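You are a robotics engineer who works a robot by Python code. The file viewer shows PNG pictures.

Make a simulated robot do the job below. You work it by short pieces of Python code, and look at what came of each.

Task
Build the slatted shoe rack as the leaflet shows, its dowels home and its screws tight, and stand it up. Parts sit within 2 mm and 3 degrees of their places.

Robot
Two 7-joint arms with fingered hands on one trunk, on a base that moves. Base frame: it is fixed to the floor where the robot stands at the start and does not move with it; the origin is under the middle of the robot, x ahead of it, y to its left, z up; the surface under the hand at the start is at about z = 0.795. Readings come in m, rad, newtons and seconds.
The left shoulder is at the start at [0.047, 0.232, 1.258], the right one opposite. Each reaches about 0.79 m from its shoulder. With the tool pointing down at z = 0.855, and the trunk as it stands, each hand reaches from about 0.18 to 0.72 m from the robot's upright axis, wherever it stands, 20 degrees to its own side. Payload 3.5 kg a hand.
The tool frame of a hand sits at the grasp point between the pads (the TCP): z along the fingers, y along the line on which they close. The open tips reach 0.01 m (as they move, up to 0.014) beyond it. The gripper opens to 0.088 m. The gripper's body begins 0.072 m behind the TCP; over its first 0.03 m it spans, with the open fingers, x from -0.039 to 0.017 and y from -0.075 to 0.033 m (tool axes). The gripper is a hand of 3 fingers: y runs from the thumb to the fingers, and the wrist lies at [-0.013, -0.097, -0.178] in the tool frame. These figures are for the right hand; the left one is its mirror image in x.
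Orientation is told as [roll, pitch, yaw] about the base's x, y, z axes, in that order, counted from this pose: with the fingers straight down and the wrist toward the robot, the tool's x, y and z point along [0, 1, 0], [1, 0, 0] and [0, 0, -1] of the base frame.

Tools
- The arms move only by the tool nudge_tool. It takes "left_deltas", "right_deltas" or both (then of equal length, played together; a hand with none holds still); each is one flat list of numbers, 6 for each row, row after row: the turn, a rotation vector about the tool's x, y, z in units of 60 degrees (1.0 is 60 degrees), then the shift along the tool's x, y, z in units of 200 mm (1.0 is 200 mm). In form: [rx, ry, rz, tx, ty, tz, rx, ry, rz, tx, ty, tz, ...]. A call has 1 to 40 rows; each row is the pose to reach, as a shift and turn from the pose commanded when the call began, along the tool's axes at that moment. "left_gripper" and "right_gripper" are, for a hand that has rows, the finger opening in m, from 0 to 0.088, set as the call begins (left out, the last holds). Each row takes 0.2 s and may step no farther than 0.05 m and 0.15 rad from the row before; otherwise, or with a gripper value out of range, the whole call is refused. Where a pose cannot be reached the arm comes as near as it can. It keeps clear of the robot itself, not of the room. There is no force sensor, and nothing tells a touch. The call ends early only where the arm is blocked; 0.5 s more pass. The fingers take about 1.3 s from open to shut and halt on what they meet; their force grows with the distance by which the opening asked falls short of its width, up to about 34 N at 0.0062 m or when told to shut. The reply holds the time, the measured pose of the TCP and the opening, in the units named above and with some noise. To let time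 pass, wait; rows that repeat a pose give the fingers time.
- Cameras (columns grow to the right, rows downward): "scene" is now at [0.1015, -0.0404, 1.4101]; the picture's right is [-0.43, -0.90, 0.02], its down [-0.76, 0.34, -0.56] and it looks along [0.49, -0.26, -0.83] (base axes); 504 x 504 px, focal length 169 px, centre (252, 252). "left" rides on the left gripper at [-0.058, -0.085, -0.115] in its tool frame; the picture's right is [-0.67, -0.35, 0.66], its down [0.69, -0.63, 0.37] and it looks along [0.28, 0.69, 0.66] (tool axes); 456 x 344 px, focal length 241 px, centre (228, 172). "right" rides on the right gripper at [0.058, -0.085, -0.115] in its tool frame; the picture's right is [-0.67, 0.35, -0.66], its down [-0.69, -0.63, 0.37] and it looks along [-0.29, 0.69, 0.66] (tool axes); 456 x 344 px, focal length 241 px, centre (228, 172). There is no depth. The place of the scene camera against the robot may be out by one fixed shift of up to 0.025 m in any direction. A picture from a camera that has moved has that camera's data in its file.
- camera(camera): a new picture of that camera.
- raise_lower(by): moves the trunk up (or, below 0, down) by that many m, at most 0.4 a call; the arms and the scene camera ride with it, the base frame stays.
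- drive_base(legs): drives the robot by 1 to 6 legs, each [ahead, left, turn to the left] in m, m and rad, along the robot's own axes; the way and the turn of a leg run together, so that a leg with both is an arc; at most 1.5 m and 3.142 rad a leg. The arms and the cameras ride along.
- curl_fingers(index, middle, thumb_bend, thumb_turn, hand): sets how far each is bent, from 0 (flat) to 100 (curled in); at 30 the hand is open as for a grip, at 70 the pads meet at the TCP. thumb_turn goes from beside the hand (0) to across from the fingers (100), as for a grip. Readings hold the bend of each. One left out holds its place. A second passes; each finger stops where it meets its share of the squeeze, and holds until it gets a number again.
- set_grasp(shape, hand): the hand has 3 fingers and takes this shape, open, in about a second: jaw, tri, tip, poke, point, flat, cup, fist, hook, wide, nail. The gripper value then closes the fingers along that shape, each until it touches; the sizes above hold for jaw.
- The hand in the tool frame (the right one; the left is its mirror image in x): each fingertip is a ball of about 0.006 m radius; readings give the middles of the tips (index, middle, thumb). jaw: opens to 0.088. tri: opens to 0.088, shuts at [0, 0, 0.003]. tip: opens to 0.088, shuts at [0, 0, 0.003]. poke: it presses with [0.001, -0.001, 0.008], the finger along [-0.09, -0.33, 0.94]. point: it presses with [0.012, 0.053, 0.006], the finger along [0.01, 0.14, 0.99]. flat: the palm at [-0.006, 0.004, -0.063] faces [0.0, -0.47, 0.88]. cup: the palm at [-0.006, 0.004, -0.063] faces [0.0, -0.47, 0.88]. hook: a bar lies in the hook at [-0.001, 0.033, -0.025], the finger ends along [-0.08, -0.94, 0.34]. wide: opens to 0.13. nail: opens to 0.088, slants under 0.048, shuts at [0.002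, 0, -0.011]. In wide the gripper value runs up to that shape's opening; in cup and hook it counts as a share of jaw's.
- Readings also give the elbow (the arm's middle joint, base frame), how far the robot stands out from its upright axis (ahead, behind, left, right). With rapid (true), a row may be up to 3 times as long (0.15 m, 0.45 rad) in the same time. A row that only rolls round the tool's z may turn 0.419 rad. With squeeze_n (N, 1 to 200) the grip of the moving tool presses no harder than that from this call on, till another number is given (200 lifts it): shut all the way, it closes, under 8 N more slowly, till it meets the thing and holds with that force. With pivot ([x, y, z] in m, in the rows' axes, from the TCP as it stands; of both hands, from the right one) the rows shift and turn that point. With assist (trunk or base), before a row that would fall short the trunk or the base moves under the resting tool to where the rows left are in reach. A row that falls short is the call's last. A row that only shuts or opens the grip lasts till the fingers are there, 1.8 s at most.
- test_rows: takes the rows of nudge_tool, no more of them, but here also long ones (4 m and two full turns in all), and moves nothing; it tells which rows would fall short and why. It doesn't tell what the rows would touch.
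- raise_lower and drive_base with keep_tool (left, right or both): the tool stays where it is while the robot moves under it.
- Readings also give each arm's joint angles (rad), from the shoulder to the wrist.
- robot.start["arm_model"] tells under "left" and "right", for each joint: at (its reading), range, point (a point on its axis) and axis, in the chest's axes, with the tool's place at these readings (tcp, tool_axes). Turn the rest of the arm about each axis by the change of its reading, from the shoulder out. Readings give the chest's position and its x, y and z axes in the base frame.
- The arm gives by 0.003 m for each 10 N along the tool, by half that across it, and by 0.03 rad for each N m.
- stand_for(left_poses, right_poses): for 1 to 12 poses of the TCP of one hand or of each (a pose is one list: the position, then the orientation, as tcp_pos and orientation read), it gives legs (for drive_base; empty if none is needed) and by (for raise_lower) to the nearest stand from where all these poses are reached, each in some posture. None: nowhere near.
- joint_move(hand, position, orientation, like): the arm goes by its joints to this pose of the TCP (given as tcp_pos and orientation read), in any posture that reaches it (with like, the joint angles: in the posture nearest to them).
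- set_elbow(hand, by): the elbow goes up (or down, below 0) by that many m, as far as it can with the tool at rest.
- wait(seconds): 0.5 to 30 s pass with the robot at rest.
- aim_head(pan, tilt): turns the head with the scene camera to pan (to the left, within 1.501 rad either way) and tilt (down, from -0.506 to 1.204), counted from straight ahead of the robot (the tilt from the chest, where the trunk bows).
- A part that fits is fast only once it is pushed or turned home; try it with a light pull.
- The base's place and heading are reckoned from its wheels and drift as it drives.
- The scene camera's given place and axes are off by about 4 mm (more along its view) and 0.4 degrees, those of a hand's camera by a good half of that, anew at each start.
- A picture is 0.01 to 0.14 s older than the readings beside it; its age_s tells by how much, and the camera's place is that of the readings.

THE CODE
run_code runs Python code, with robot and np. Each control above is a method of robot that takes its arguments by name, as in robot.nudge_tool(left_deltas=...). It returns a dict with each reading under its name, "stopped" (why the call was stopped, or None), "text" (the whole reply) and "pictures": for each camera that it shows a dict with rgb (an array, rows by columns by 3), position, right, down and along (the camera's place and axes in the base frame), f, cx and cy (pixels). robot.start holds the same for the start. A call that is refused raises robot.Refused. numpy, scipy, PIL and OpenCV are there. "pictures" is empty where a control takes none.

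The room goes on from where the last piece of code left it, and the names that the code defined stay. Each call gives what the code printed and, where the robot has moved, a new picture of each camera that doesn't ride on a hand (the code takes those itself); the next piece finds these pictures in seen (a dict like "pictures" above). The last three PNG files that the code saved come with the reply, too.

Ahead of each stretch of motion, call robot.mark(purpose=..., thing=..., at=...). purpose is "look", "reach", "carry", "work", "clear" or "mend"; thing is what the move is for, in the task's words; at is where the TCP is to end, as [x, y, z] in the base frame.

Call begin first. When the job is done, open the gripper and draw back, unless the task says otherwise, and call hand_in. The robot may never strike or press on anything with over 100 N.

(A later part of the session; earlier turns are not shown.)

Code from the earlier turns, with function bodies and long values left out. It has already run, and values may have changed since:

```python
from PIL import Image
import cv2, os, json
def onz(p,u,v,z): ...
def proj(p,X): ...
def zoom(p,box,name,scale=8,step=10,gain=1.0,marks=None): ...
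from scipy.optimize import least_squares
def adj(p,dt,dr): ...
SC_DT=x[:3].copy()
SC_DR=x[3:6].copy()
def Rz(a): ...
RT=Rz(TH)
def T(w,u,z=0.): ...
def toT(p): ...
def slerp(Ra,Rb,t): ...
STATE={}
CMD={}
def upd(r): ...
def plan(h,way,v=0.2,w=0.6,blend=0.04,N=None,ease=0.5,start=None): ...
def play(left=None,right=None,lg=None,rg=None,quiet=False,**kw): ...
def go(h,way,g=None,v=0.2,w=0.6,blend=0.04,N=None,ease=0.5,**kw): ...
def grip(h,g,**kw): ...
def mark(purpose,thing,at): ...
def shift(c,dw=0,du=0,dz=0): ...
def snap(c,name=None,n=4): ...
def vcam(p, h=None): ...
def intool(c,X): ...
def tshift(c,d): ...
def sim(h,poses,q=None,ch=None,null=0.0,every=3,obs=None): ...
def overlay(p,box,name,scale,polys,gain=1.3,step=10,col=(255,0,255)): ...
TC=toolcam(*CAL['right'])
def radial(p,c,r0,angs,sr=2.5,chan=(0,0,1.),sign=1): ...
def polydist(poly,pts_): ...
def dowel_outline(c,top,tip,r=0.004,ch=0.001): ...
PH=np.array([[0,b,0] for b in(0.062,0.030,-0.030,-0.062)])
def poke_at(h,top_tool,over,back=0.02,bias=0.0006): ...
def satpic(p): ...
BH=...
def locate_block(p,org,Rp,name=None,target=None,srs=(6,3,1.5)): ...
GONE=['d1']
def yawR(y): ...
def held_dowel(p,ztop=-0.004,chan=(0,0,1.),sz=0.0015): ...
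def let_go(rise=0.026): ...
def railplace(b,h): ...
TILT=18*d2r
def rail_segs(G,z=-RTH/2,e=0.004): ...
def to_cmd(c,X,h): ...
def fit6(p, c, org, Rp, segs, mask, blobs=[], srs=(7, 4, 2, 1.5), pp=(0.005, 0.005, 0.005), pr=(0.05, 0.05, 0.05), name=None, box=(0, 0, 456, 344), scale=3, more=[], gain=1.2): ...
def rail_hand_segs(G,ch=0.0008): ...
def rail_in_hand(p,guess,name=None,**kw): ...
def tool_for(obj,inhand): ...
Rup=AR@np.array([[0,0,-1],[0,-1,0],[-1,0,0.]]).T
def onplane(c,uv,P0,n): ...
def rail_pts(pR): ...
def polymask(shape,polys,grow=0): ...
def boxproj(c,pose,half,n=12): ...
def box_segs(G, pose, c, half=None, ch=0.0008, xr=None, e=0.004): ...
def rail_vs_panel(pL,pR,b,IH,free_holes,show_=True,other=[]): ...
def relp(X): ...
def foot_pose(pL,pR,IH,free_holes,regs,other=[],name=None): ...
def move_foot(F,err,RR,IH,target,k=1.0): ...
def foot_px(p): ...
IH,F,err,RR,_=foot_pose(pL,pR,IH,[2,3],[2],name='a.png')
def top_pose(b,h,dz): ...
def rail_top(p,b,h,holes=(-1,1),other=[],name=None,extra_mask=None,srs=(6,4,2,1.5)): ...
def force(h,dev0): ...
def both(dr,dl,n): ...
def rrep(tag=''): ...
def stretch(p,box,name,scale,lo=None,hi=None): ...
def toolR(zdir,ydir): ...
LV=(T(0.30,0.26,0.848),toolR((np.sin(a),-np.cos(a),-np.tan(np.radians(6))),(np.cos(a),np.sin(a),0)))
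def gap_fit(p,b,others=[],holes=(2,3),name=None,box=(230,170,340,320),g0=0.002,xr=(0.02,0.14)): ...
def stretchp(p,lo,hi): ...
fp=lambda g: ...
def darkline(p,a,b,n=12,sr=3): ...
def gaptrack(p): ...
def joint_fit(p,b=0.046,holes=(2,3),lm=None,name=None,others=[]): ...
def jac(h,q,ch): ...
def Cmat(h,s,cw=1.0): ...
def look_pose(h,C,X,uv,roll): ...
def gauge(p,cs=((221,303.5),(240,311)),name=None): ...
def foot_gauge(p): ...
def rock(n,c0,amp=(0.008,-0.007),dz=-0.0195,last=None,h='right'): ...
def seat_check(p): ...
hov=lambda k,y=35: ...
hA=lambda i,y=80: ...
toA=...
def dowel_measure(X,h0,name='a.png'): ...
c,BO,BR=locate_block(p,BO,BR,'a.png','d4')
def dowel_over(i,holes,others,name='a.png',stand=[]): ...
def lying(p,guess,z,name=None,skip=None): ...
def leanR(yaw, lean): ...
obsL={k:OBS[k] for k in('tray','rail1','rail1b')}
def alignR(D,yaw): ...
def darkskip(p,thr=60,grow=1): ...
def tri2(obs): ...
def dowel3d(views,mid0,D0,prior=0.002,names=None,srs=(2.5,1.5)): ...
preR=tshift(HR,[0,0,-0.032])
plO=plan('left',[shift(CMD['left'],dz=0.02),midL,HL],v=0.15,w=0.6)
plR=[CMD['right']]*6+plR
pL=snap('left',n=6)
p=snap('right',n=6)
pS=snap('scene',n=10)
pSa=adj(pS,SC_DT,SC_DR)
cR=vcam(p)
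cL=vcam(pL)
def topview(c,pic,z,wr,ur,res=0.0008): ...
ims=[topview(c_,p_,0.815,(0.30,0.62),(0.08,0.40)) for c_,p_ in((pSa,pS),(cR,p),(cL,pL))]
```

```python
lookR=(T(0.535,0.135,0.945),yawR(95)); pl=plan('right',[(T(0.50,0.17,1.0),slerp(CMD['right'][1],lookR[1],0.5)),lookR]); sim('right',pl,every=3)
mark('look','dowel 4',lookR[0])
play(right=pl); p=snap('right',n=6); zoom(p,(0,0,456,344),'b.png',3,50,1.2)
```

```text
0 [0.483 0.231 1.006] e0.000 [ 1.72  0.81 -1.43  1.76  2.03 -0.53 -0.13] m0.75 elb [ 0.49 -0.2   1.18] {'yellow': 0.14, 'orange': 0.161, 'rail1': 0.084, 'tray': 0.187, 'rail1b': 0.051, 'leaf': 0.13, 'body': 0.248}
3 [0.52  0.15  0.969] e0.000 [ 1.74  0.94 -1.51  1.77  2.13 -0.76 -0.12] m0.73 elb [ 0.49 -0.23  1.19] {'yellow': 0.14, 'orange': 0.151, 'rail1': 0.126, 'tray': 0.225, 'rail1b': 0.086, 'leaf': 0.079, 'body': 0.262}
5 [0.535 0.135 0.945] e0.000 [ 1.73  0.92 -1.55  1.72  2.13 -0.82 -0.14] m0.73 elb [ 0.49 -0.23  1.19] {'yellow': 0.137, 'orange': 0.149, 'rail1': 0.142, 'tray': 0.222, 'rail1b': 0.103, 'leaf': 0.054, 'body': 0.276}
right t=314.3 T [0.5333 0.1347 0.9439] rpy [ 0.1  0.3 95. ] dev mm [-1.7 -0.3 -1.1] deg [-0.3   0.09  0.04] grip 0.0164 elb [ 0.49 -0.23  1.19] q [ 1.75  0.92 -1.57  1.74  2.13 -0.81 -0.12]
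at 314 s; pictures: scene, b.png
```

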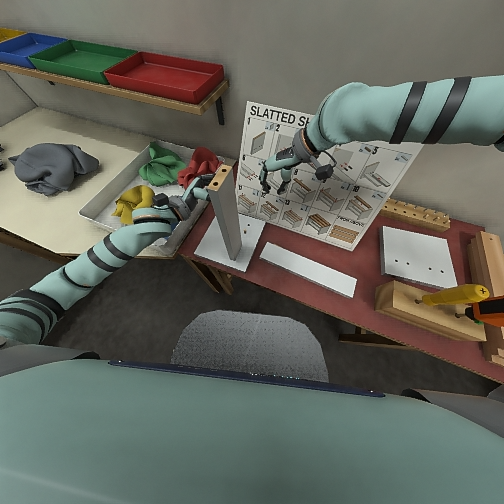

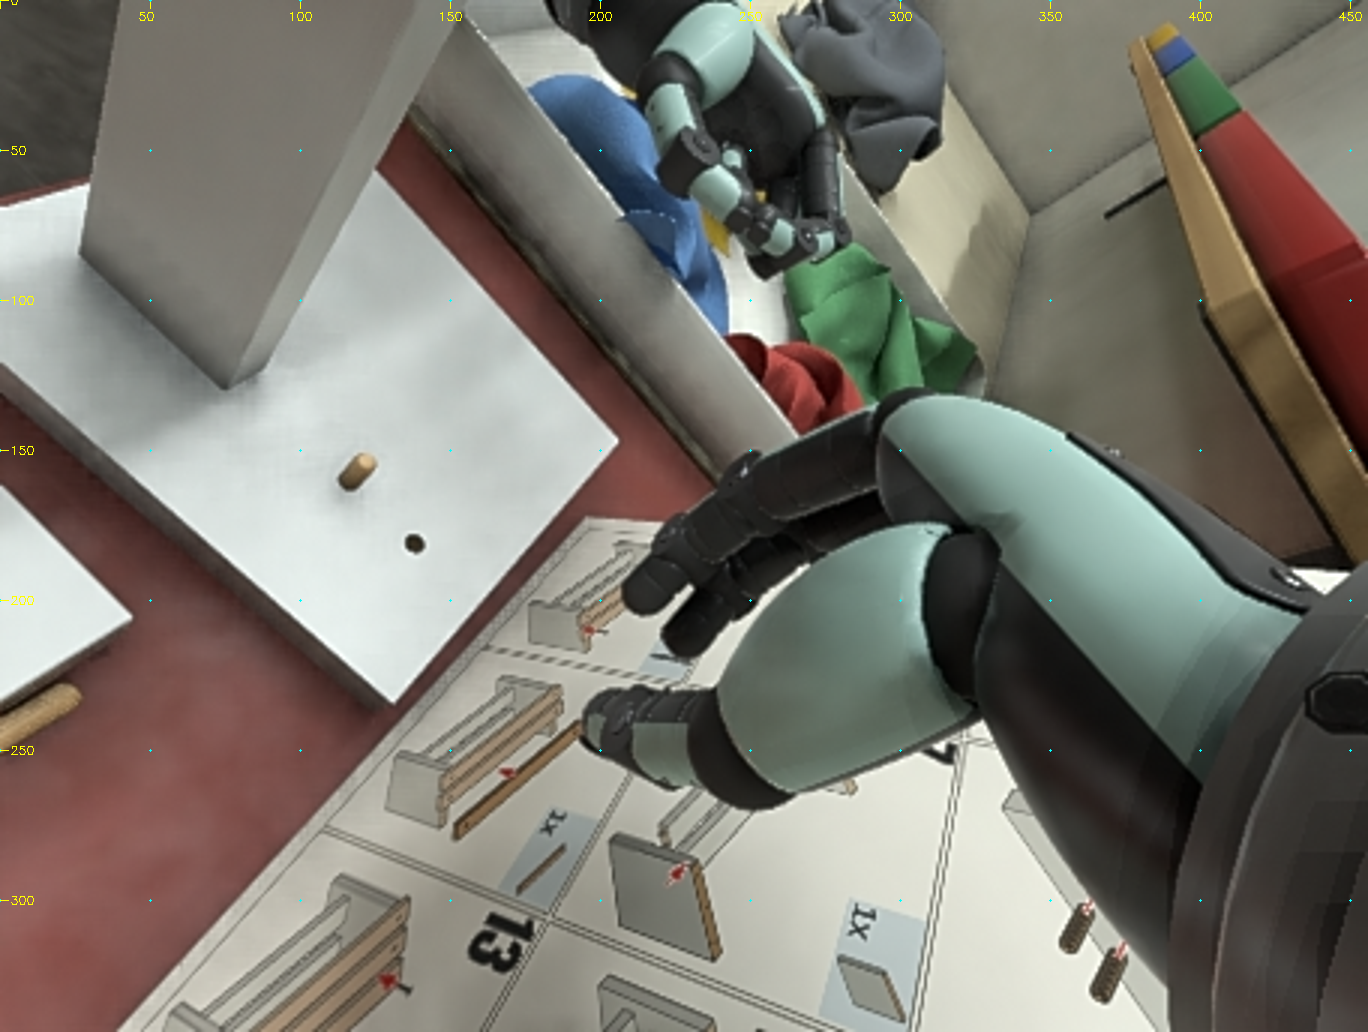

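```python
c=vcam(p); print('fallen dowel end',toT(onz(c,23,232.5,0.7995)).round(3),toT(onz(c,1,244,0.7995)).round(3))
r=upd(robot.set_grasp(shape='tri',hand='left')); print(r['left_shape'],r['left_fingertips'],r['left_bend'])
LV3=(T(0.30,0.265,0.865),LV[1])
plL=plan('left',[(T(0.385,0.285,0.955),slerp(CMD['left'][1],LV3[1],0.5)),(T(0.315,0.27,0.92),LV3[1]),LV3],v=0.15); sim('left',plL,obs=obsL,every=3)
plR=plan('right',[(T(0.50,-0.03,0.93),yawR(62)),toA[1],toA[0],hov('d5')],v=0.24,blend=0.05); sim('right',plR,every=3)
mark('reach','dowel 5',hov('d5')[0])
play(left=plL,right=plR,lg=0.02,rg=0.017,squeeze_n=200)
p=snap('right'); c,BO,BR=locate_block(p,BO,BR,'a.png','d5'); print(intool(c,BO+BR@BH['d5']),STATE['right_fingertips'])
```

```text
fallen dowel end [0.455 0.089 0.8  ] [0.452 0.075 0.8  ]
tri [[-0.0057, 0.0456, 0.0022], [0.0086, 0.0475, 0.0045], [0.0001, -0.0479, 0.0017]] [33.0, 33.0, 35.0, 98.0]
0 [0.48  0.252 0.96 ] e0.000 [ 0.33  0.84 -0.48  2.12  0.48 -0.26  2.02] m0.39 elb [0.05 0.49 0.92] {'tray': 0.022, 'rail1': 0.08, 'rail1b': 0.059, 'leaf': 0.1, 'body': 0.243}
3 [0.414 0.275 0.956] e0.000 [ 0.06  0.93 -0.33  2.3   0.44 -0.23  2.02] m0.21 elb [-0.02  0.49  0.94] {'tray': 0.046, 'rail1': 0.077, 'rail1b': 0.063, 'leaf': 0.162, 'body': 0.211}
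6 [0.335 0.274 0.929] e0.000 [-0.31  0.89 -0.23  2.44  0.3  -0.13  1.92] m0.08 elb [-0.12  0.46  0.95] {'tray': 0.038, 'rail1': 0.066, 'rail1b': 0.082, 'leaf': 0.218, 'body': 0.158}
9 [0.301 0.265 0.87 ] e0.000 [-0.44  0.81 -0.31  2.32  0.15  0.08  1.77] m0.19 elb [-0.15  0.42  0.94] {'tray': 0.033, 'rail1': 0.072, 'rail1b': 0.099, 'leaf': 0.221, 'body': 0.127}
10 [0.3   0.265 0.865] e0.000 [-0.44  0.8  -0.32  2.31  0.14  0.1   1.76] m0.21 elb [-0.15  0.42  0.94] {'tray': 0.033, 'rail1': 0.072, 'rail1b': 0.1, 'leaf': 0.22, 'body': 0.125}
0 [0.534 0.128 0.944] e0.000 [ 1.74  0.95 -1.57  1.75  2.11 -0.79 -0.11] m0.76 elb [ 0.49 -0.24  1.19] {'yellow': 0.139, 'orange': 0.149, 'rail1': 0.142, 'tray': 0.227, 'rail1b': 0.103, 'leaf': 0.055, 'body': 0.272}
3 [0.515 0.04  0.936] e0.000 [ 1.83  1.25 -1.78  2.12  1.64 -0.61  0.45] m0.39 elb [ 0.45 -0.32  1.23] {'yellow': 0.154, 'orange': 0.141, 'rail1': 0.168, 'tray': 0.305, 'rail1b': 0.138, 'leaf': 0.067, 'body': 0.22}
6 [ 0.506 -0.074  0.925] e0.000 [ 1.76  1.63 -1.85  2.38  1.26 -0.66  0.88] m0.14 elb [ 0.38 -0.41  1.23] {'yellow': 0.103, 'orange': 0.106, 'rail1': 0.254, 'tray': 0.414, 'rail1b': 0.235, 'leaf': 0.067, 'body': 0.201}
9 [ 0.55  -0.202  0.91 ] e0.000 [ 1.69  1.91 -1.93  2.25  1.35 -0.55  0.68] m0.27 elb [ 0.3  -0.45  1.22] {'yellow': 0.059, 'orange': 0.057, 'rail1': 0.337, 'tray': 0.542, 'rail1b': 0.356, 'leaf': 0.028, 'body': 0.27}
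12 [ 0.664 -0.286  0.883] e0.000 [ 1.57  1.71 -1.92  1.65  2.24 -0.44 -0.3 ] m0.62 elb [ 0.36 -0.43  1.21] {'yellow': 0.11, 'orange': 0.069, 'rail1': 0.338, 'tray': 0.58, 'rail1b': 0.357, 'leaf': 0.11, 'body': 0.41}
15 [ 0.726 -0.338  0.857] e0.000 [ 1.32  1.52 -1.72  1.17  2.74 -0.64 -0.76] m0.12 elb [ 0.4  -0.41  1.16] {'yellow': 0.127, 'orange': 0.065, 'rail1': 0.339, 'tray': 0.58, 'rail1b': 0.358, 'leaf': 0.167, 'body': 0.491}
left t=319.6 T [0.3012 0.2663 0.8642] rpy [-84.5  -0.1  34.5] dev mm [ 1.2  1.3 -0.8] deg [-0.35 -0.39 -0.53] grip 0.019 elb [-0.15  0.43  0.95] q [-0.43  0.82 -0.33  2.29  0.19  0.13  1.71] 
right t=319.6 T [ 0.7236 -0.339   0.8583] rpy [-0.3  0.  34.8] dev mm [-2.3 -0.6  1.2] deg [-0.23 -0.16 -0.18] grip 0.0164 elb [ 0.39 -0.41  1.16] q [ 1.26  1.53 -1.62  1.21  2.63 -0.64 -0.67] 
 fit [ 0.727  -0.2206  0.824 ] yaw 0.16 sd mm [0.27 0.13 0.31] blobs [[0.1, -0.1], [0.0, -0.0], [0.1, -0.0], [0.1, 0.2]] edges [(24, 0.0), (16, 0.4), (12, -1.1), (24, -0.0)]
[-0.00321942  0.00216296  0.03434254] [[0.0071, 0.0137, 0.0027], [-0.0066, 0.0144, 0.0035], [-0.0003, -0.0143, 0.0031]]
at 320 s; pictures: scene, a.png
```

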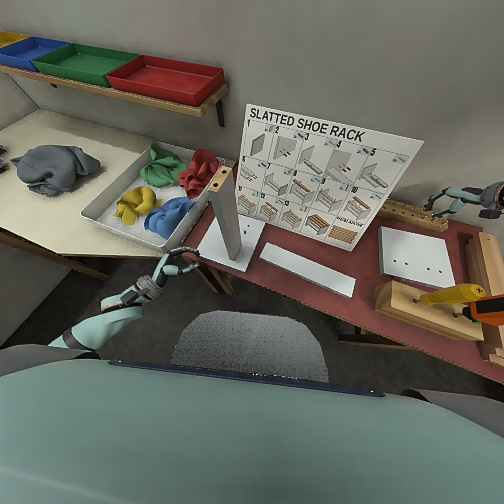

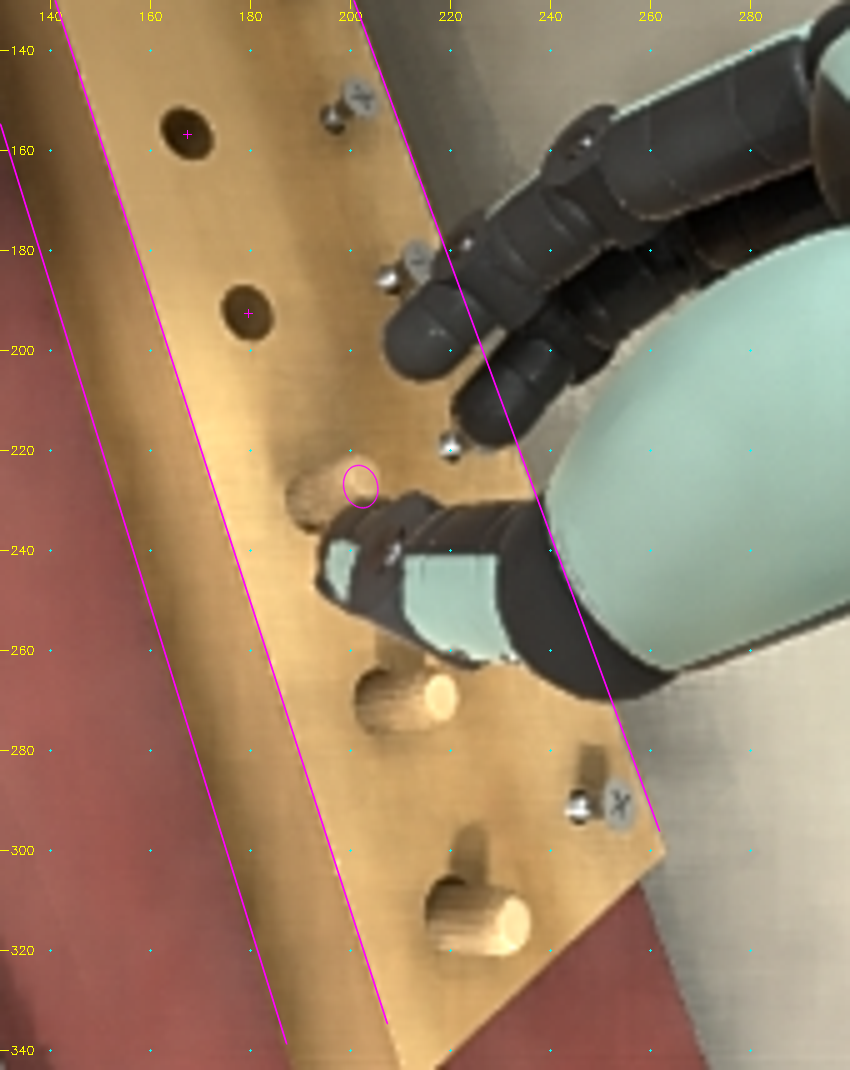

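```python
def down_on(k,c,dx=(0.,0.)):
    d=intool(c,BO+BR@BH[k])+[dx[0],dx[1],0]-[0.0005,0.0,0.0092]; c0=CMD['right']
    go('right',[tshift(c0,[d[0],d[1],d[2]-0.014]),tshift(c0,d)],v=0.05,blend=0.004)
def top_between(k,name='a.png'):
    global BO,BR
    p=snap('right',n=6); c,BO,BR=locate_block(p,BO,BR,None,k,srs=(4,2.5,1.5)); X=intool(c,BO+BR@BH[k]); zt=X[2]-0.0122
    uv0=proj(TC,[X[0],X[1],zt]); E=radial(p,uv0,5.2,np.linspace(-100,60,17),sr=2.5,chan=(1.,0,-1.),sign=-1)
    f=lambda x:polydist(dowel_outline(TC,np.array([x[0],x[1],zt]),np.array([x[0],x[1],zt+0.012])),E)
    s=least_squares(lambda x:np.r_[f(x)/0.4,(x-X[:2])/0.002],X[:2],loss='soft_l1',x_scale=1e-3); top=np.r_[s.x,zt]
    overlay(p,(185,190,245,245),name,14,[dowel_outline(TC,top,top+[0,0,0.012])]+list(E),gain=1.6); print('hole',(X*1e3).round(1),'top',(top*1e3).round(1),len(E),'rms %.2f'%np.std(f(s.x))); return top
down_on('d5',c,(0.0005,0.0005)); top=top_between('d5')
```

```text
right t=320.9 T [ 0.7278 -0.3397  0.8344] rpy [-0.3  0.  34.8] dev mm [-2.1 -0.2  2.4] deg [-0.23 -0.16 -0.18] grip 0.0164 elb [ 0.4  -0.41  1.14] q [ 1.1   1.48 -1.44  1.14  2.57 -0.66 -0.67] 
 fit [ 0.7266 -0.2196  0.8246] yaw 0.14 sd mm [0.24 0.12 0.24] blobs [[0.0, -0.2], [-0.0, -0.1], [0.0, 0.1], [0.1, 0.1]] edges [(23, 0.0), (18, 0.3), (12, -1.2), (22, -0.0)]
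hole [ 0.7 -0.7  9.8] top [ 0.9  1.1 -2.4] 17 rms 0.64
at 321 s; pictures: scene, a.png
```

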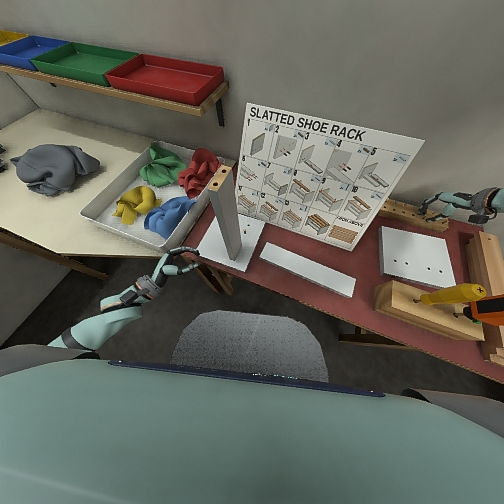

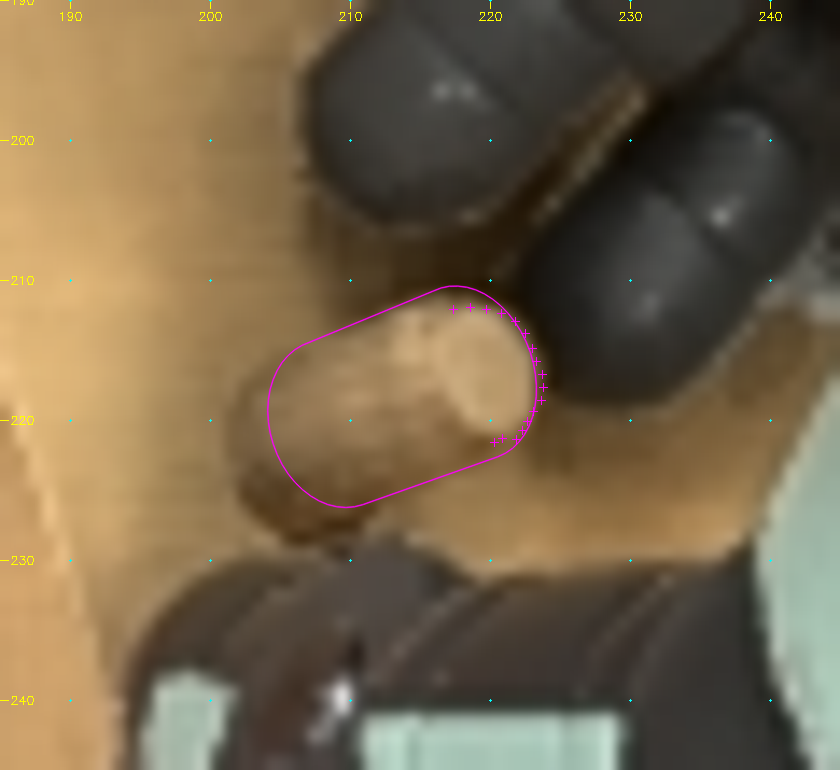

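```python
def close_lift(k,thing,dest,sq=2):
    grip('right',0.001,squeeze_n=sq); print(STATE['right_fingertips'])
    mark('carry',thing,dest)
    go('right',[shift(CMD['right'],dz=0.035)],v=0.045); print(STATE['right_fingertips'])
    GONE.append(k); p=snap('right','pick_'+k); top,tip,E=held_dowel(p); overlay(p,(160,190,250,270),'a.png',8,[dowel_outline(TC,top,tip)],gain=1.5); return p
p=close_lift('d5','dowel 4',hA(3)[0])
```

```text
right t=322.0 T [ 0.7276 -0.3396  0.8347] rpy [-0.3  0.1 34.8] dev mm [-2.4 -0.1  2.7] deg [-0.27 -0.12 -0.18] grip 0.0 elb [ 0.4  -0.41  1.14] q [ 1.1   1.48 -1.44  1.14  2.57 -0.66 -0.67] 
[[0.0068, 0.0071, 0.0042], [-0.0068, 0.0065, 0.0032], [-0.0004, -0.0073, 0.0031]]
right t=324.0 T [ 0.7274 -0.3393  0.8675] rpy [-0.3  0.  34.8] dev mm [-2.6  0.3  0.5] deg [-0.23 -0.16 -0.18] grip 0.0015 elb [ 0.39 -0.42  1.15] q [ 1.16  1.53 -1.44  1.19  2.52 -0.71 -0.58] 
[[0.0071, 0.0069, 0.0033], [-0.0068, 0.0065, 0.0032], [0.0004, -0.0066, 0.0019]]
 dowel top [ 0.0005  0.0017 -0.0051] tip [0.0004 0.0015 0.0249] n 5 rms 0.16
at 324 s; pictures: scene, a.png
```

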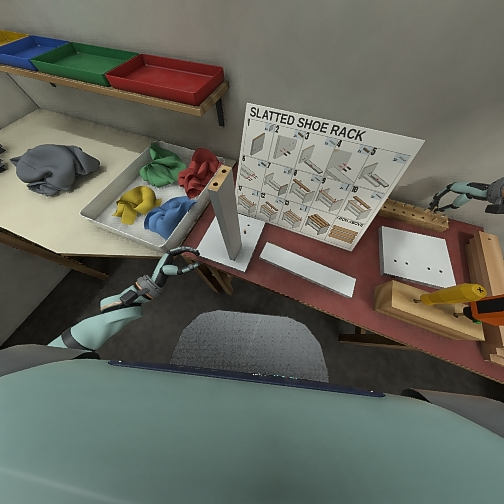

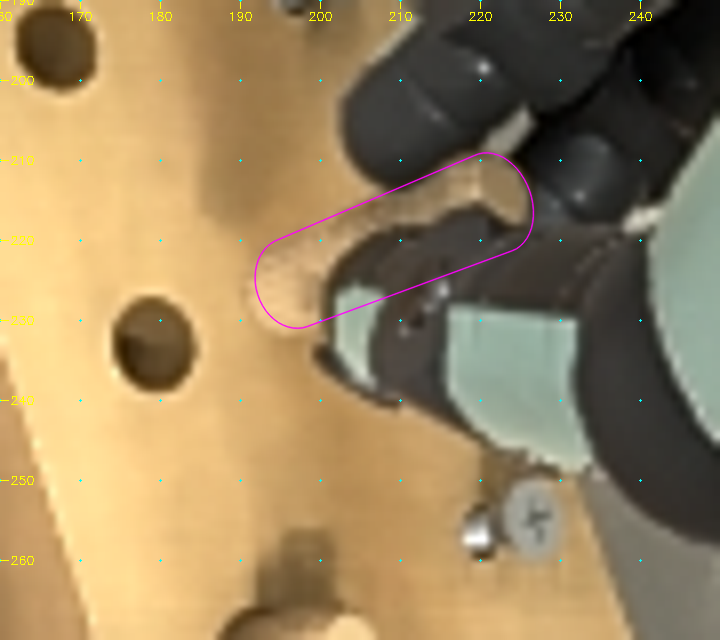

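```python
pl=plan('right',toA[:3]+[(T(0.485,0.13,0.885),yawR(76)),hA(3)],v=0.24,blend=0.05)
play(right=pl)
p,c,o,R_,hole,tip=dowel_over(3,[3],[railplace(0.046,0)],name=None)
pL=snap('left',n=6); zoom(pL,(220,140,320,240),'c.png',9,10,1.3)
```

```text
right t=328.3 T [0.4868 0.1902 0.8528] rpy [-0.1 -0.1 79.8] dev mm [ 0.   0.1 -1.2] deg [ 0.09 -0.13 -0.2 ] grip 0.0016 elb [ 0.49 -0.19  1.12] q [ 1.54  0.69 -1.52  1.78  1.34 -0.81  0.72] 
 dowel top [ 0.0006  0.0022 -0.005 ] tip [0.0004 0.0002 0.025 ] n 38 rms 0.23
 fit [0.4251 0.1877 0.8125] yaw 91.91 sd mm [0.27 0.09 0.22] blobs [] edges [(24, 0.0), (24, -0.0), (9, 0.0)]
hole [-0.0003 -0.0004  0.0403] [-0.0003 -0.0002  0.0403] [[0.0071, 0.0069, 0.0033], [-0.0068, 0.0065, 0.0032], [0.0004, -0.0066, 0.0019]]
at 328 s; pictures: scene, b.png, c.png
```

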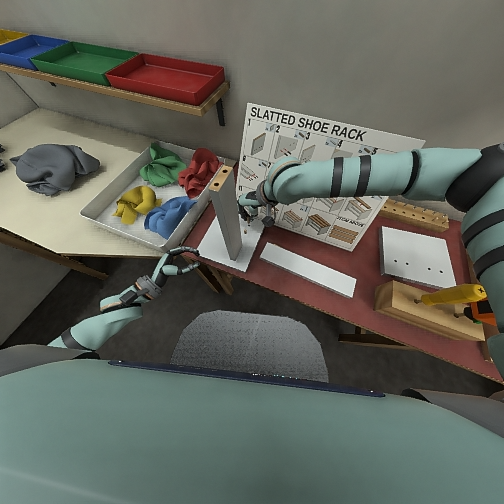

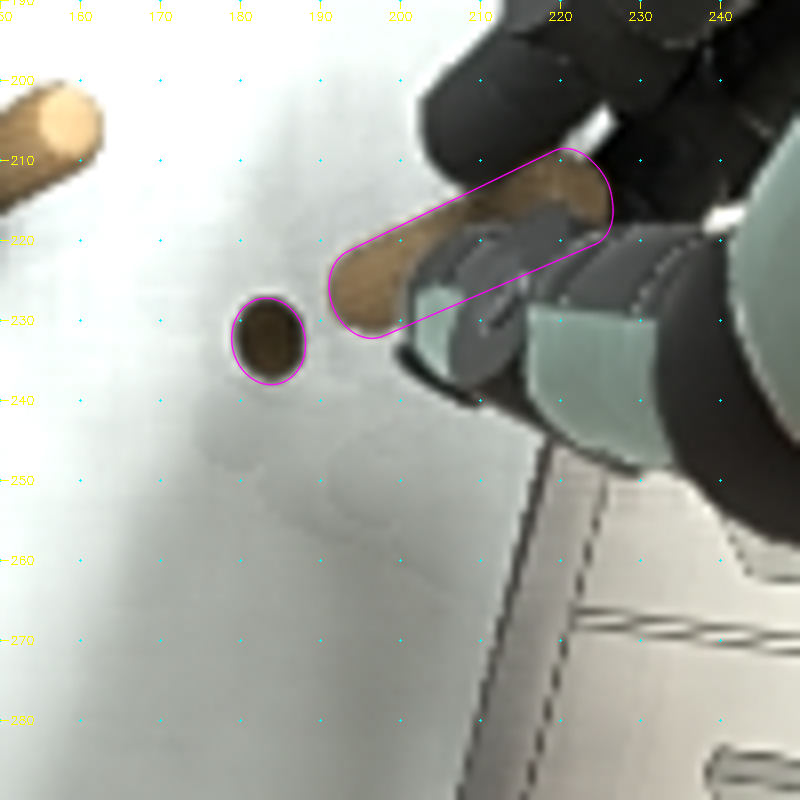

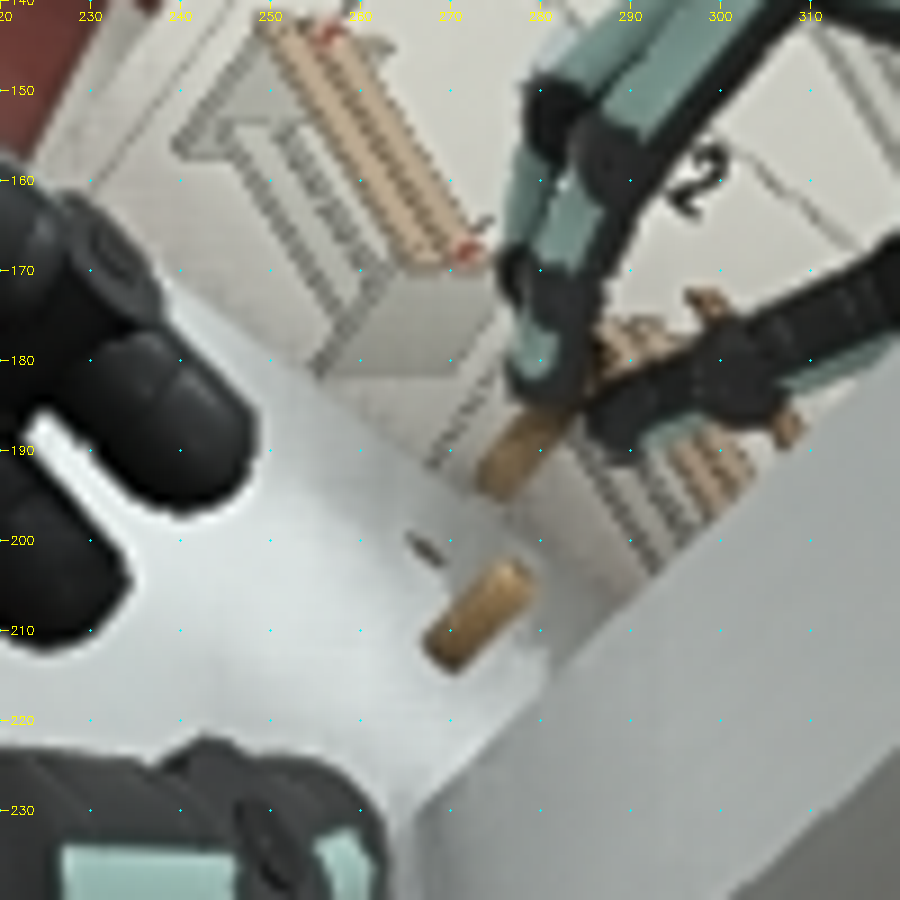

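```python
AO,AR=o,R_
def set_dowel2(hole,top,tip,thing,depth=0.0065):
    d=hole-tip; c0=CMD['right']; lean=(tip-top)[:2]*0.65; mark('work',thing,tshift(c0,d+[0,0,depth])[0])
    a=tshift(c0,[d[0],d[1],d[2]-0.003]); b=tshift(c0,d+[0,0,0.002]); e=tshift(c0,d+[lean[0],lean[1],depth])
    play(right=plan('right',[a],v=0.03)+plan('right',[b,e],v=0.014,start=a,ease=0.2,blend=0.001)); print(STATE['right_fingertips'])
top,tip,E=held_dowel(p); set_dowel2(hole,top,tip,'dowel 4')
p=snap('right',n=3); zoom(p,(175,195,250,250),'a.png',10,10,1.6); pL=snap('left',n=6); zoom(pL,(250,170,300,220),'c.png',16,10,1.3)
```

```text
dowel top [ 0.0006  0.0022 -0.005 ] tip [0.0004 0.0002 0.025 ] n 38 rms 0.23
right t=330.4 T [0.4869 0.1885 0.8334] rpy [-0.1 -0.1 79.8] dev mm [-0.4  0.2  1.2] deg [ 0.09 -0.13 -0.2 ] grip 0.0016 elb [ 0.49 -0.18  1.1 ] q [ 1.49  0.67 -1.53  1.75  1.28 -0.78  0.71] 
[[0.0071, 0.0069, 0.0033], [-0.0068, 0.0065, 0.0032], [0.0004, -0.0066, 0.0019]]
at 330 s; pictures: scene, a.png, c.png
```

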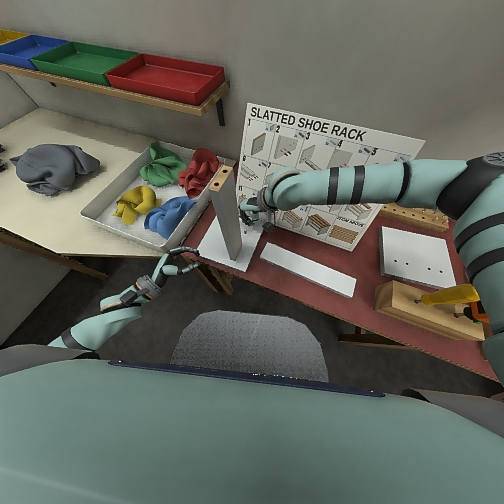

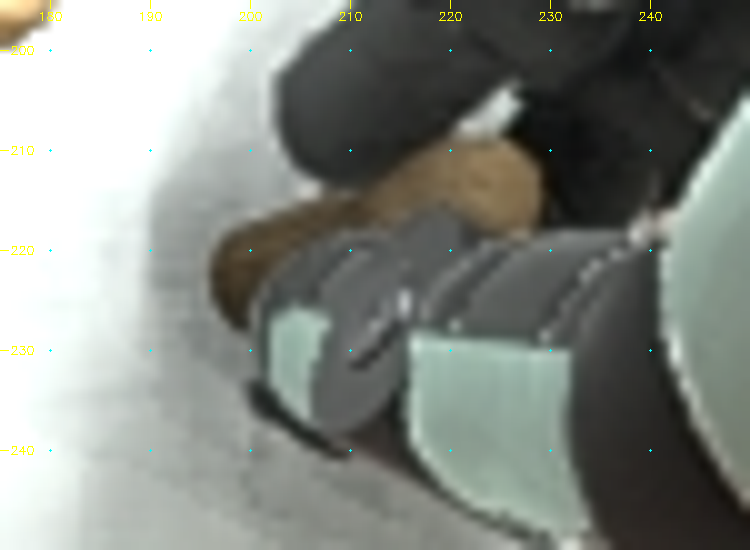

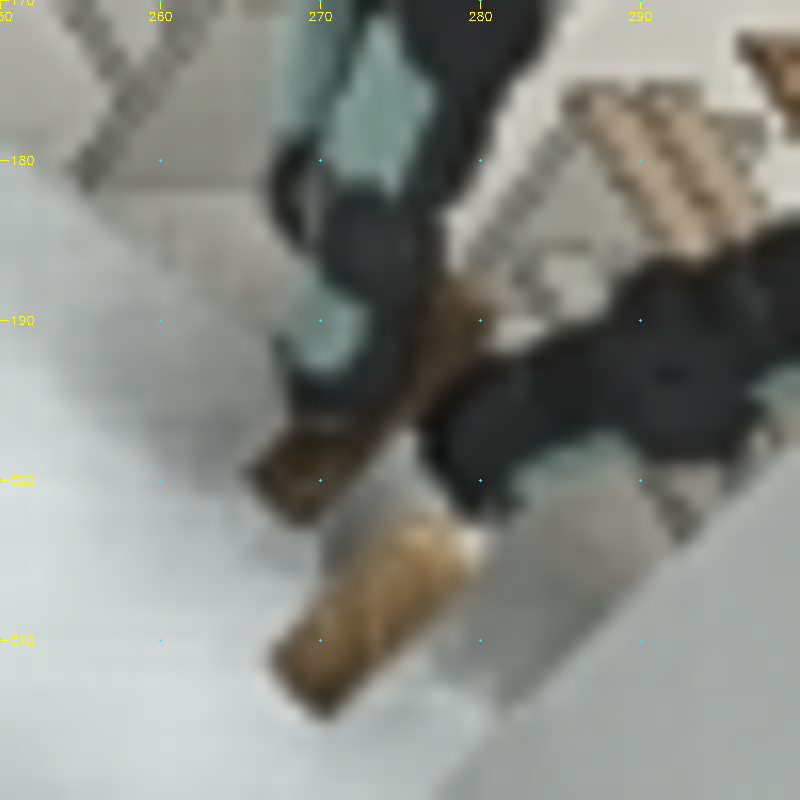

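```python
go('right',[tshift(CMD['right'],[0,0,0.0022])],v=0.012,ease=0.2); print(STATE['right_fingertips'])
pL=snap('left',n=6); zoom(pL,(250,170,300,220),'c.png',16,10,1.3); p=snap('right',n=3); zoom(p,(175,195,250,250),'b.png',10,10,1.6)
if STATE['right_fingertips'][0][1]>0.004 and STATE['right_fingertips'][1][1]>0.004:
    let_go(0.025); p,c,b,h=dowel_measure(AO+AR@PH[3],0.026); print(intool(c,b+[0,0,h]),STATE['right_fingertips'])
```

```text
right t=331.1 T [0.4868 0.1886 0.8312] rpy [-0.1 -0.1 79.8] dev mm [-0.4  0.3  1.2] deg [ 0.09 -0.13 -0.2 ] grip 0.0016 elb [ 0.49 -0.19  1.1 ] q [ 1.49  0.67 -1.53  1.75  1.28 -0.78  0.71] 
[[0.0071, 0.0069, 0.0033], [-0.0068, 0.0065, 0.0032], [0.0004, -0.0066, 0.0019]]
right t=334.2 T [0.4913 0.1758 0.8545] rpy [-0.1 -0.1 79.8] dev mm [-1.  -0.4 -0.5] deg [ 0.09 -0.13 -0.2 ] grip 0.0133 elb [ 0.49 -0.19  1.12] q [ 1.55  0.74 -1.54  1.81  1.35 -0.78  0.71] 
base off [-0.2  0.6  0. ] h 25.7 rms 0.46
[0.00698033 0.01356139 0.0162875 ] [[0.0073, 0.0132, 0.0048], [-0.0072, 0.0123, 0.0036], [0.0005, -0.0128, 0.002]]
at 334 s; pictures: scene, c.png, b.png, a.png
```

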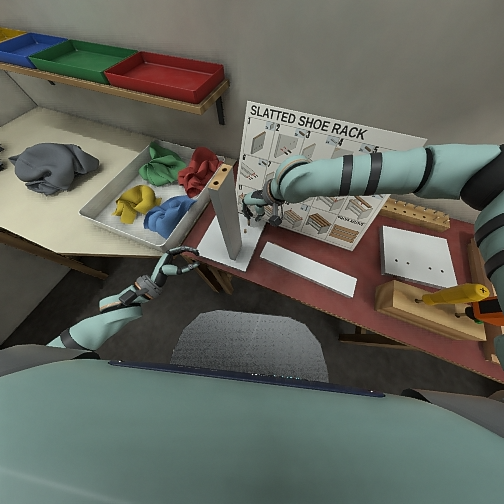

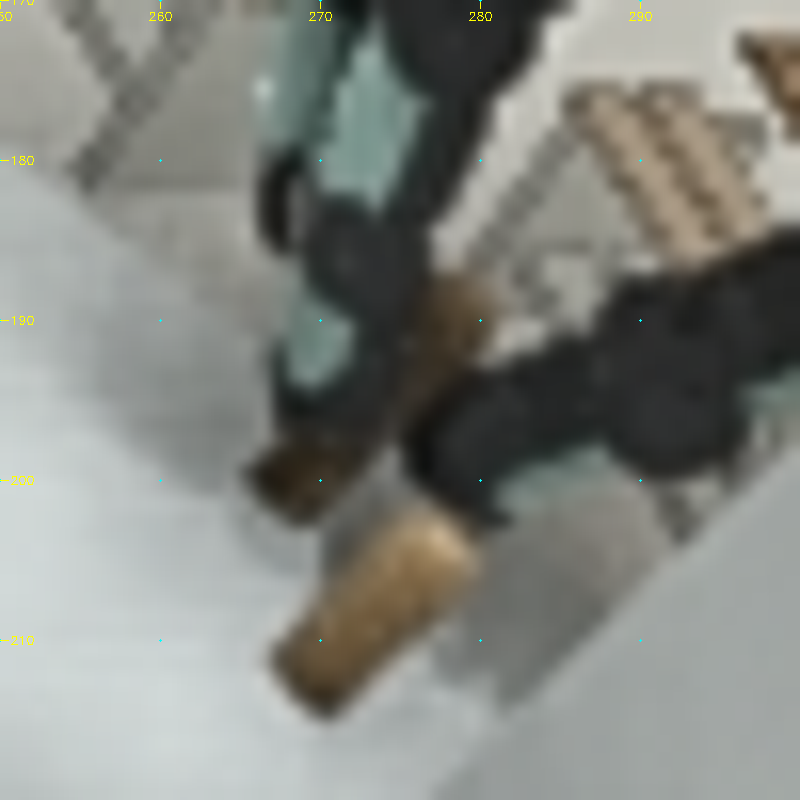

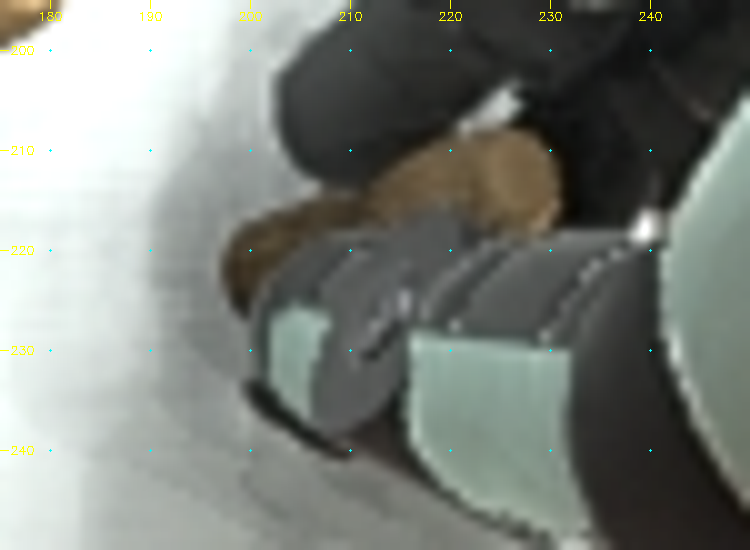

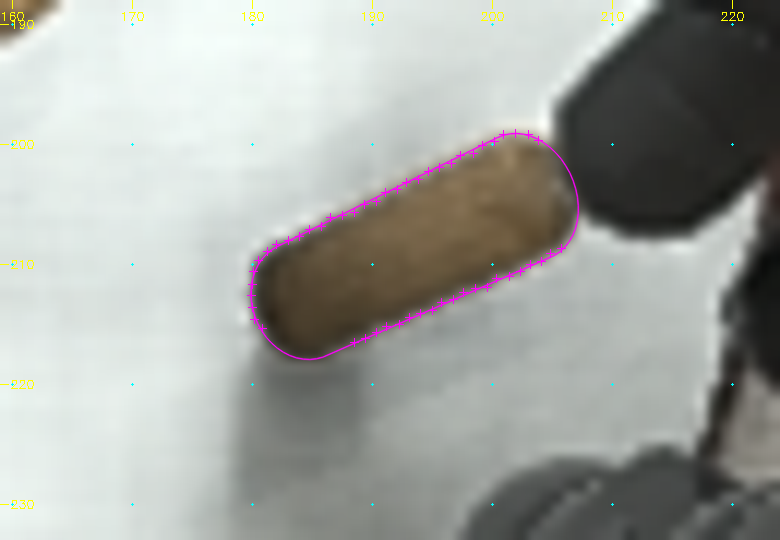

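```python
mark('work','dowel 4',b+[0,0,0.026])
poke_at('right',intool(c,b+[0,0,0.0253]),0.025,back=0.012)
p,c,b,h=dowel_measure(AO+AR@PH[3],0.018)
pL=snap('left',n=6); zoom(pL,(250,170,300,220),'c.png',16,10,1.3)
```

```text
right t=336.3 T [0.4917 0.1805 0.8392] rpy [ 0.1 -1.4 79.7] dev mm [-1.   3.3 15.4] deg [ 1.43 -0.14 -0.26] grip 0.0143 elb [ 0.49 -0.19  1.11] q [ 1.5   0.71 -1.54  1.77  1.29 -0.74  0.69] 
force ~53 N [0.0075, 0.009, 0.0026]
right t=337.7 T [0.4922 0.1768 0.8614] rpy [-0.1 -0.1 79.8] dev mm [-0.5 -0.3  0.6] deg [ 0.04 -0.12 -0.2 ] grip 0.0131 elb [ 0.49 -0.2   1.13] q [ 1.56  0.74 -1.53  1.82  1.36 -0.79  0.7 ] 
base off [0.7 1.6 0. ] h 17.6 rms 0.56
at 338 s; pictures: scene, a.png, c.png
```

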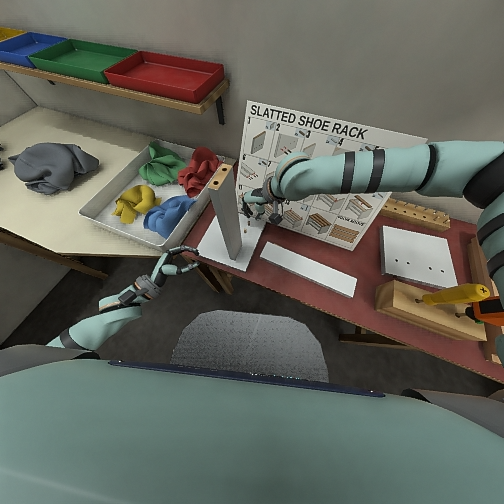

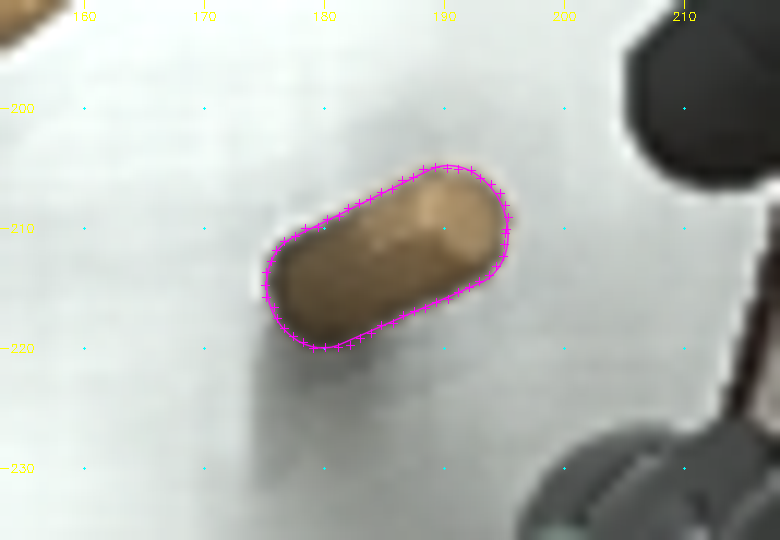

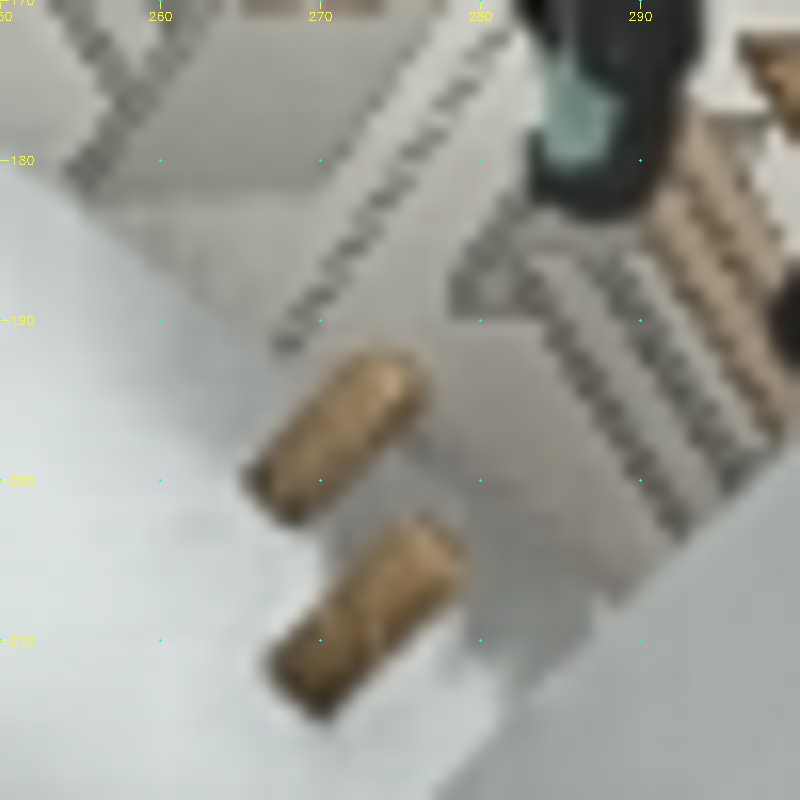

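```python
print('Rup',(RT.T@Rup).round(2),'IH',IH[0].round(4),IH[1].round(2),TILT)
pS=snap('scene',n=8); pSa=adj(pS,SC_DT,SC_DR)
print([toT(onz(pSa,u,v,0.8135)).round(3).tolist() for u,v in[(267.5,241.7),(259.8,256.3),(357,278.7),(352.5,296.3)]])
def rail2_poses(tilt,cen=(0.413,-0.028),yaw=-3.3):
    Rr=RT@Rz(np.radians(yaw))@np.array([[0,-1,0],[-1,0,0],[0,0,-1.]]).T   # x: toward the right end, z down
    pick=(T(cen[0],cen[1],0.8045),leanR(yaw,tilt)); ih=(pick[1].T@(T(cen[0],cen[1],0.8045)-pick[0]),pick[1].T@Rr)
    Rup2=AR@np.array([[0,0,-1],[0,1,0],[1,0,0.]]).T
    return pick,ih,Rr,Rup2
for tilt in(22,):
    pick,ih,Rr,Rup2=rail2_poses(tilt); print('Rr',(RT.T@Rr).round(2),'Rup2',(RT.T@Rup2).round(2))
    pp=tool_for((AO+AR@[0,-0.046,0.14+0.03],Rup2),ih); print(toT(pp[0]).round(3),(RT.T@pp[1]).round(2))
    way=plan('right',[(T(0.47,0.08,0.90),slerp(CMD['right'][1],pick[1],0.4)),shift(pick,dz=0.05),pick]); q=sim('right',way,every=4)
    way2=plan('right',[shift(pick,dz=0.04),(T(0.44,0.03,0.96),slerp(pick[1],pp[1],0.5)),shift(pp,du=-0.05),pp],start=pick); sim('right',way2,q=q,every=2)
```

```text
Rup [[ 0.    1.    0.04]
 [ 0.    0.04 -1.  ]
 [-1.    0.    0.  ]] IH [0.0011 0.0029 0.0037] [[ 0.96  0.03 -0.28]
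 [-0.03  1.   -0.  ]
 [ 0.28  0.01  0.96]] 0.3141592653589793
[[0.443, 0.115, 0.814], [0.386, 0.119, 0.814], [0.425, -0.161, 0.813], [0.37, -0.157, 0.814]]
Rr [[-0.06 -1.    0.  ]
 [-1.    0.06  0.  ]
 [ 0.    0.   -1.  ]] Rup2 [[ 0.   -1.   -0.03]
 [ 0.   -0.03  1.  ]
 [-1.    0.    0.  ]]
[0.471 0.189 0.983] [[-0.01  1.   -0.03]
 [ 0.37  0.03  0.93]
 [ 0.93 -0.   -0.37]]
0 [0.492 0.173 0.862] e0.000 [ 1.56  0.75 -1.53  1.82  1.36 -0.8   0.73] m0.69 elb [ 0.49 -0.2   1.13] {'yellow': 0.105, 'orange': 0.134, 'rail1': 0.071, 'tray': 0.154, 'rail1b': 0.056, 'leaf': 0.05, 'body': 0.242}
4 [0.476 0.105 0.889] e0.000 [ 1.63  0.88 -1.56  2.16  1.21 -1.27  1.51] m0.35 elb [ 0.49 -0.23  1.16] {'yellow': 0.116, 'orange': 0.133, 'rail1': 0.074, 'tray': 0.227, 'rail1b': 0.064, 'leaf': 0.077, 'body': 0.188}
8 [0.45  0.042 0.884] e0.000 [ 1.74  0.82 -1.71  2.34  1.41 -1.81  2.3 ] m0.17 elb [ 0.49 -0.2   1.18] {'yellow': 0.137, 'orange': 0.157, 'rail1': 0.076, 'tray': 0.291, 'rail1b': 0.092, 'leaf': 0.088, 'body': 0.133}
12 [ 0.42  -0.015  0.858] e0.006 [ 1.97  0.58 -2.03  2.36  1.73 -1.92  2.98] m0.02 elb [ 0.48 -0.12  1.22] {'yellow': 0.184, 'orange': 0.21, 'rail1': 0.078, 'tray': 0.285, 'rail1b': 0.096, 'leaf': 0.096, 'body': 0.104}
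15 [ 0.413 -0.028  0.804] e0.035 [ 2.27  0.08 -2.45  2.24  1.58 -1.2   2.98] m0.02 elb [0.39 0.02 1.25] {'yellow': 0.227, 'orange': 0.243, 'rail1': 0.078, 'tray': 0.273, 'rail1b': 0.096, 'leaf': 0.074, 'body': 0.109}
0 [ 0.413 -0.028  0.813] e0.030 [ 2.33  0.05 -2.46  2.25  1.58 -1.12  2.98] m0.02 elb [0.38 0.03 1.26] {'yellow': 0.229, 'orange': 0.244, 'rail1': 0.079, 'tray': 0.275, 'rail1b': 0.096, 'leaf': 0.078, 'body': 0.108}
2 [ 0.418 -0.018  0.863] e0.035 [ 2.37  0.33 -2.35  2.39  1.53 -1.27  2.98] m0.02 elb [ 0.41 -0.04  1.31] {'yellow': 0.229, 'orange': 0.244, 'rail1': 0.081, 'tray': 0.295, 'rail1b': 0.097, 'leaf': 0.1, 'body': 0.098}
4 [ 0.426 -0.     0.899] e0.030 [ 2.    0.83 -1.95  2.49  1.52 -1.79  2.98] m0.02 elb [ 0.48 -0.19  1.24] {'yellow': 0.18, 'orange': 0.195, 'rail1': 0.089, 'tray': 0.326, 'rail1b': 0.102, 'leaf': 0.112, 'body': 0.093}
6 [0.434 0.018 0.935] e0.048 [ 1.73  1.06 -1.61  2.49  1.42 -1.86  2.98] m0.02 elb [ 0.48 -0.27  1.2 ] {'yellow': 0.135, 'orange': 0.136, 'rail1': 0.102, 'tray': 0.349, 'rail1b': 0.112, 'leaf': 0.122, 'body': 0.094}
8 [0.443 0.041 0.96 ] e0.067 [ 1.62  1.17 -1.48  2.49  1.2  -1.68  2.95] m0.02 elb [ 0.47 -0.31  1.18] {'yellow': 0.122, 'orange': 0.111, 'rail1': 0.111, 'tray': 0.332, 'rail1b': 0.119, 'leaf': 0.125, 'body': 0.102}
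10 [0.452 0.074 0.969] e0.050 [ 1.44  1.16 -1.38  2.49  0.91 -1.52  2.96] m0.02 elb [ 0.46 -0.32  1.14] {'yellow': 0.093, 'orange': 0.076, 'rail1': 0.112, 'tray': 0.305, 'rail1b': 0.1, 'leaf': 0.119, 'body': 0.115}
12 [0.462 0.107 0.976] e0.011 [ 1.24  1.09 -1.27  2.49  0.61 -1.37  2.98] m0.02 elb [ 0.46 -0.32  1.09] {'yellow': 0.049, 'orange': 0.033, 'rail1': 0.103, 'tray': 0.276, 'rail1b': 0.076, 'leaf': 0.11, 'body': 0.129}
14 [0.471 0.157 0.982] e0.000 [ 1.07  0.91 -1.16  2.37  0.34 -1.24  2.98] m0.02 elb [ 0.45 -0.29  1.03] {'yellow': -0.008, 'orange': 0.008, 'rail1': 0.074, 'tray': 0.234, 'rail1b': 0.05, 'leaf': 0.102, 'body': 0.146}
16 [0.471 0.189 0.983] e0.000 [ 1.11  0.79 -1.17  2.29  0.35 -1.28  2.98] m0.02 elb [ 0.46 -0.26  1.02] {'yellow': -0.004, 'orange': 0.039, 'rail1': 0.055, 'tray': 0.206, 'rail1b': 0.024, 'leaf': 0.102, 'body': 0.152}
at 338 s; pictures: none, as the robot has not moved
```

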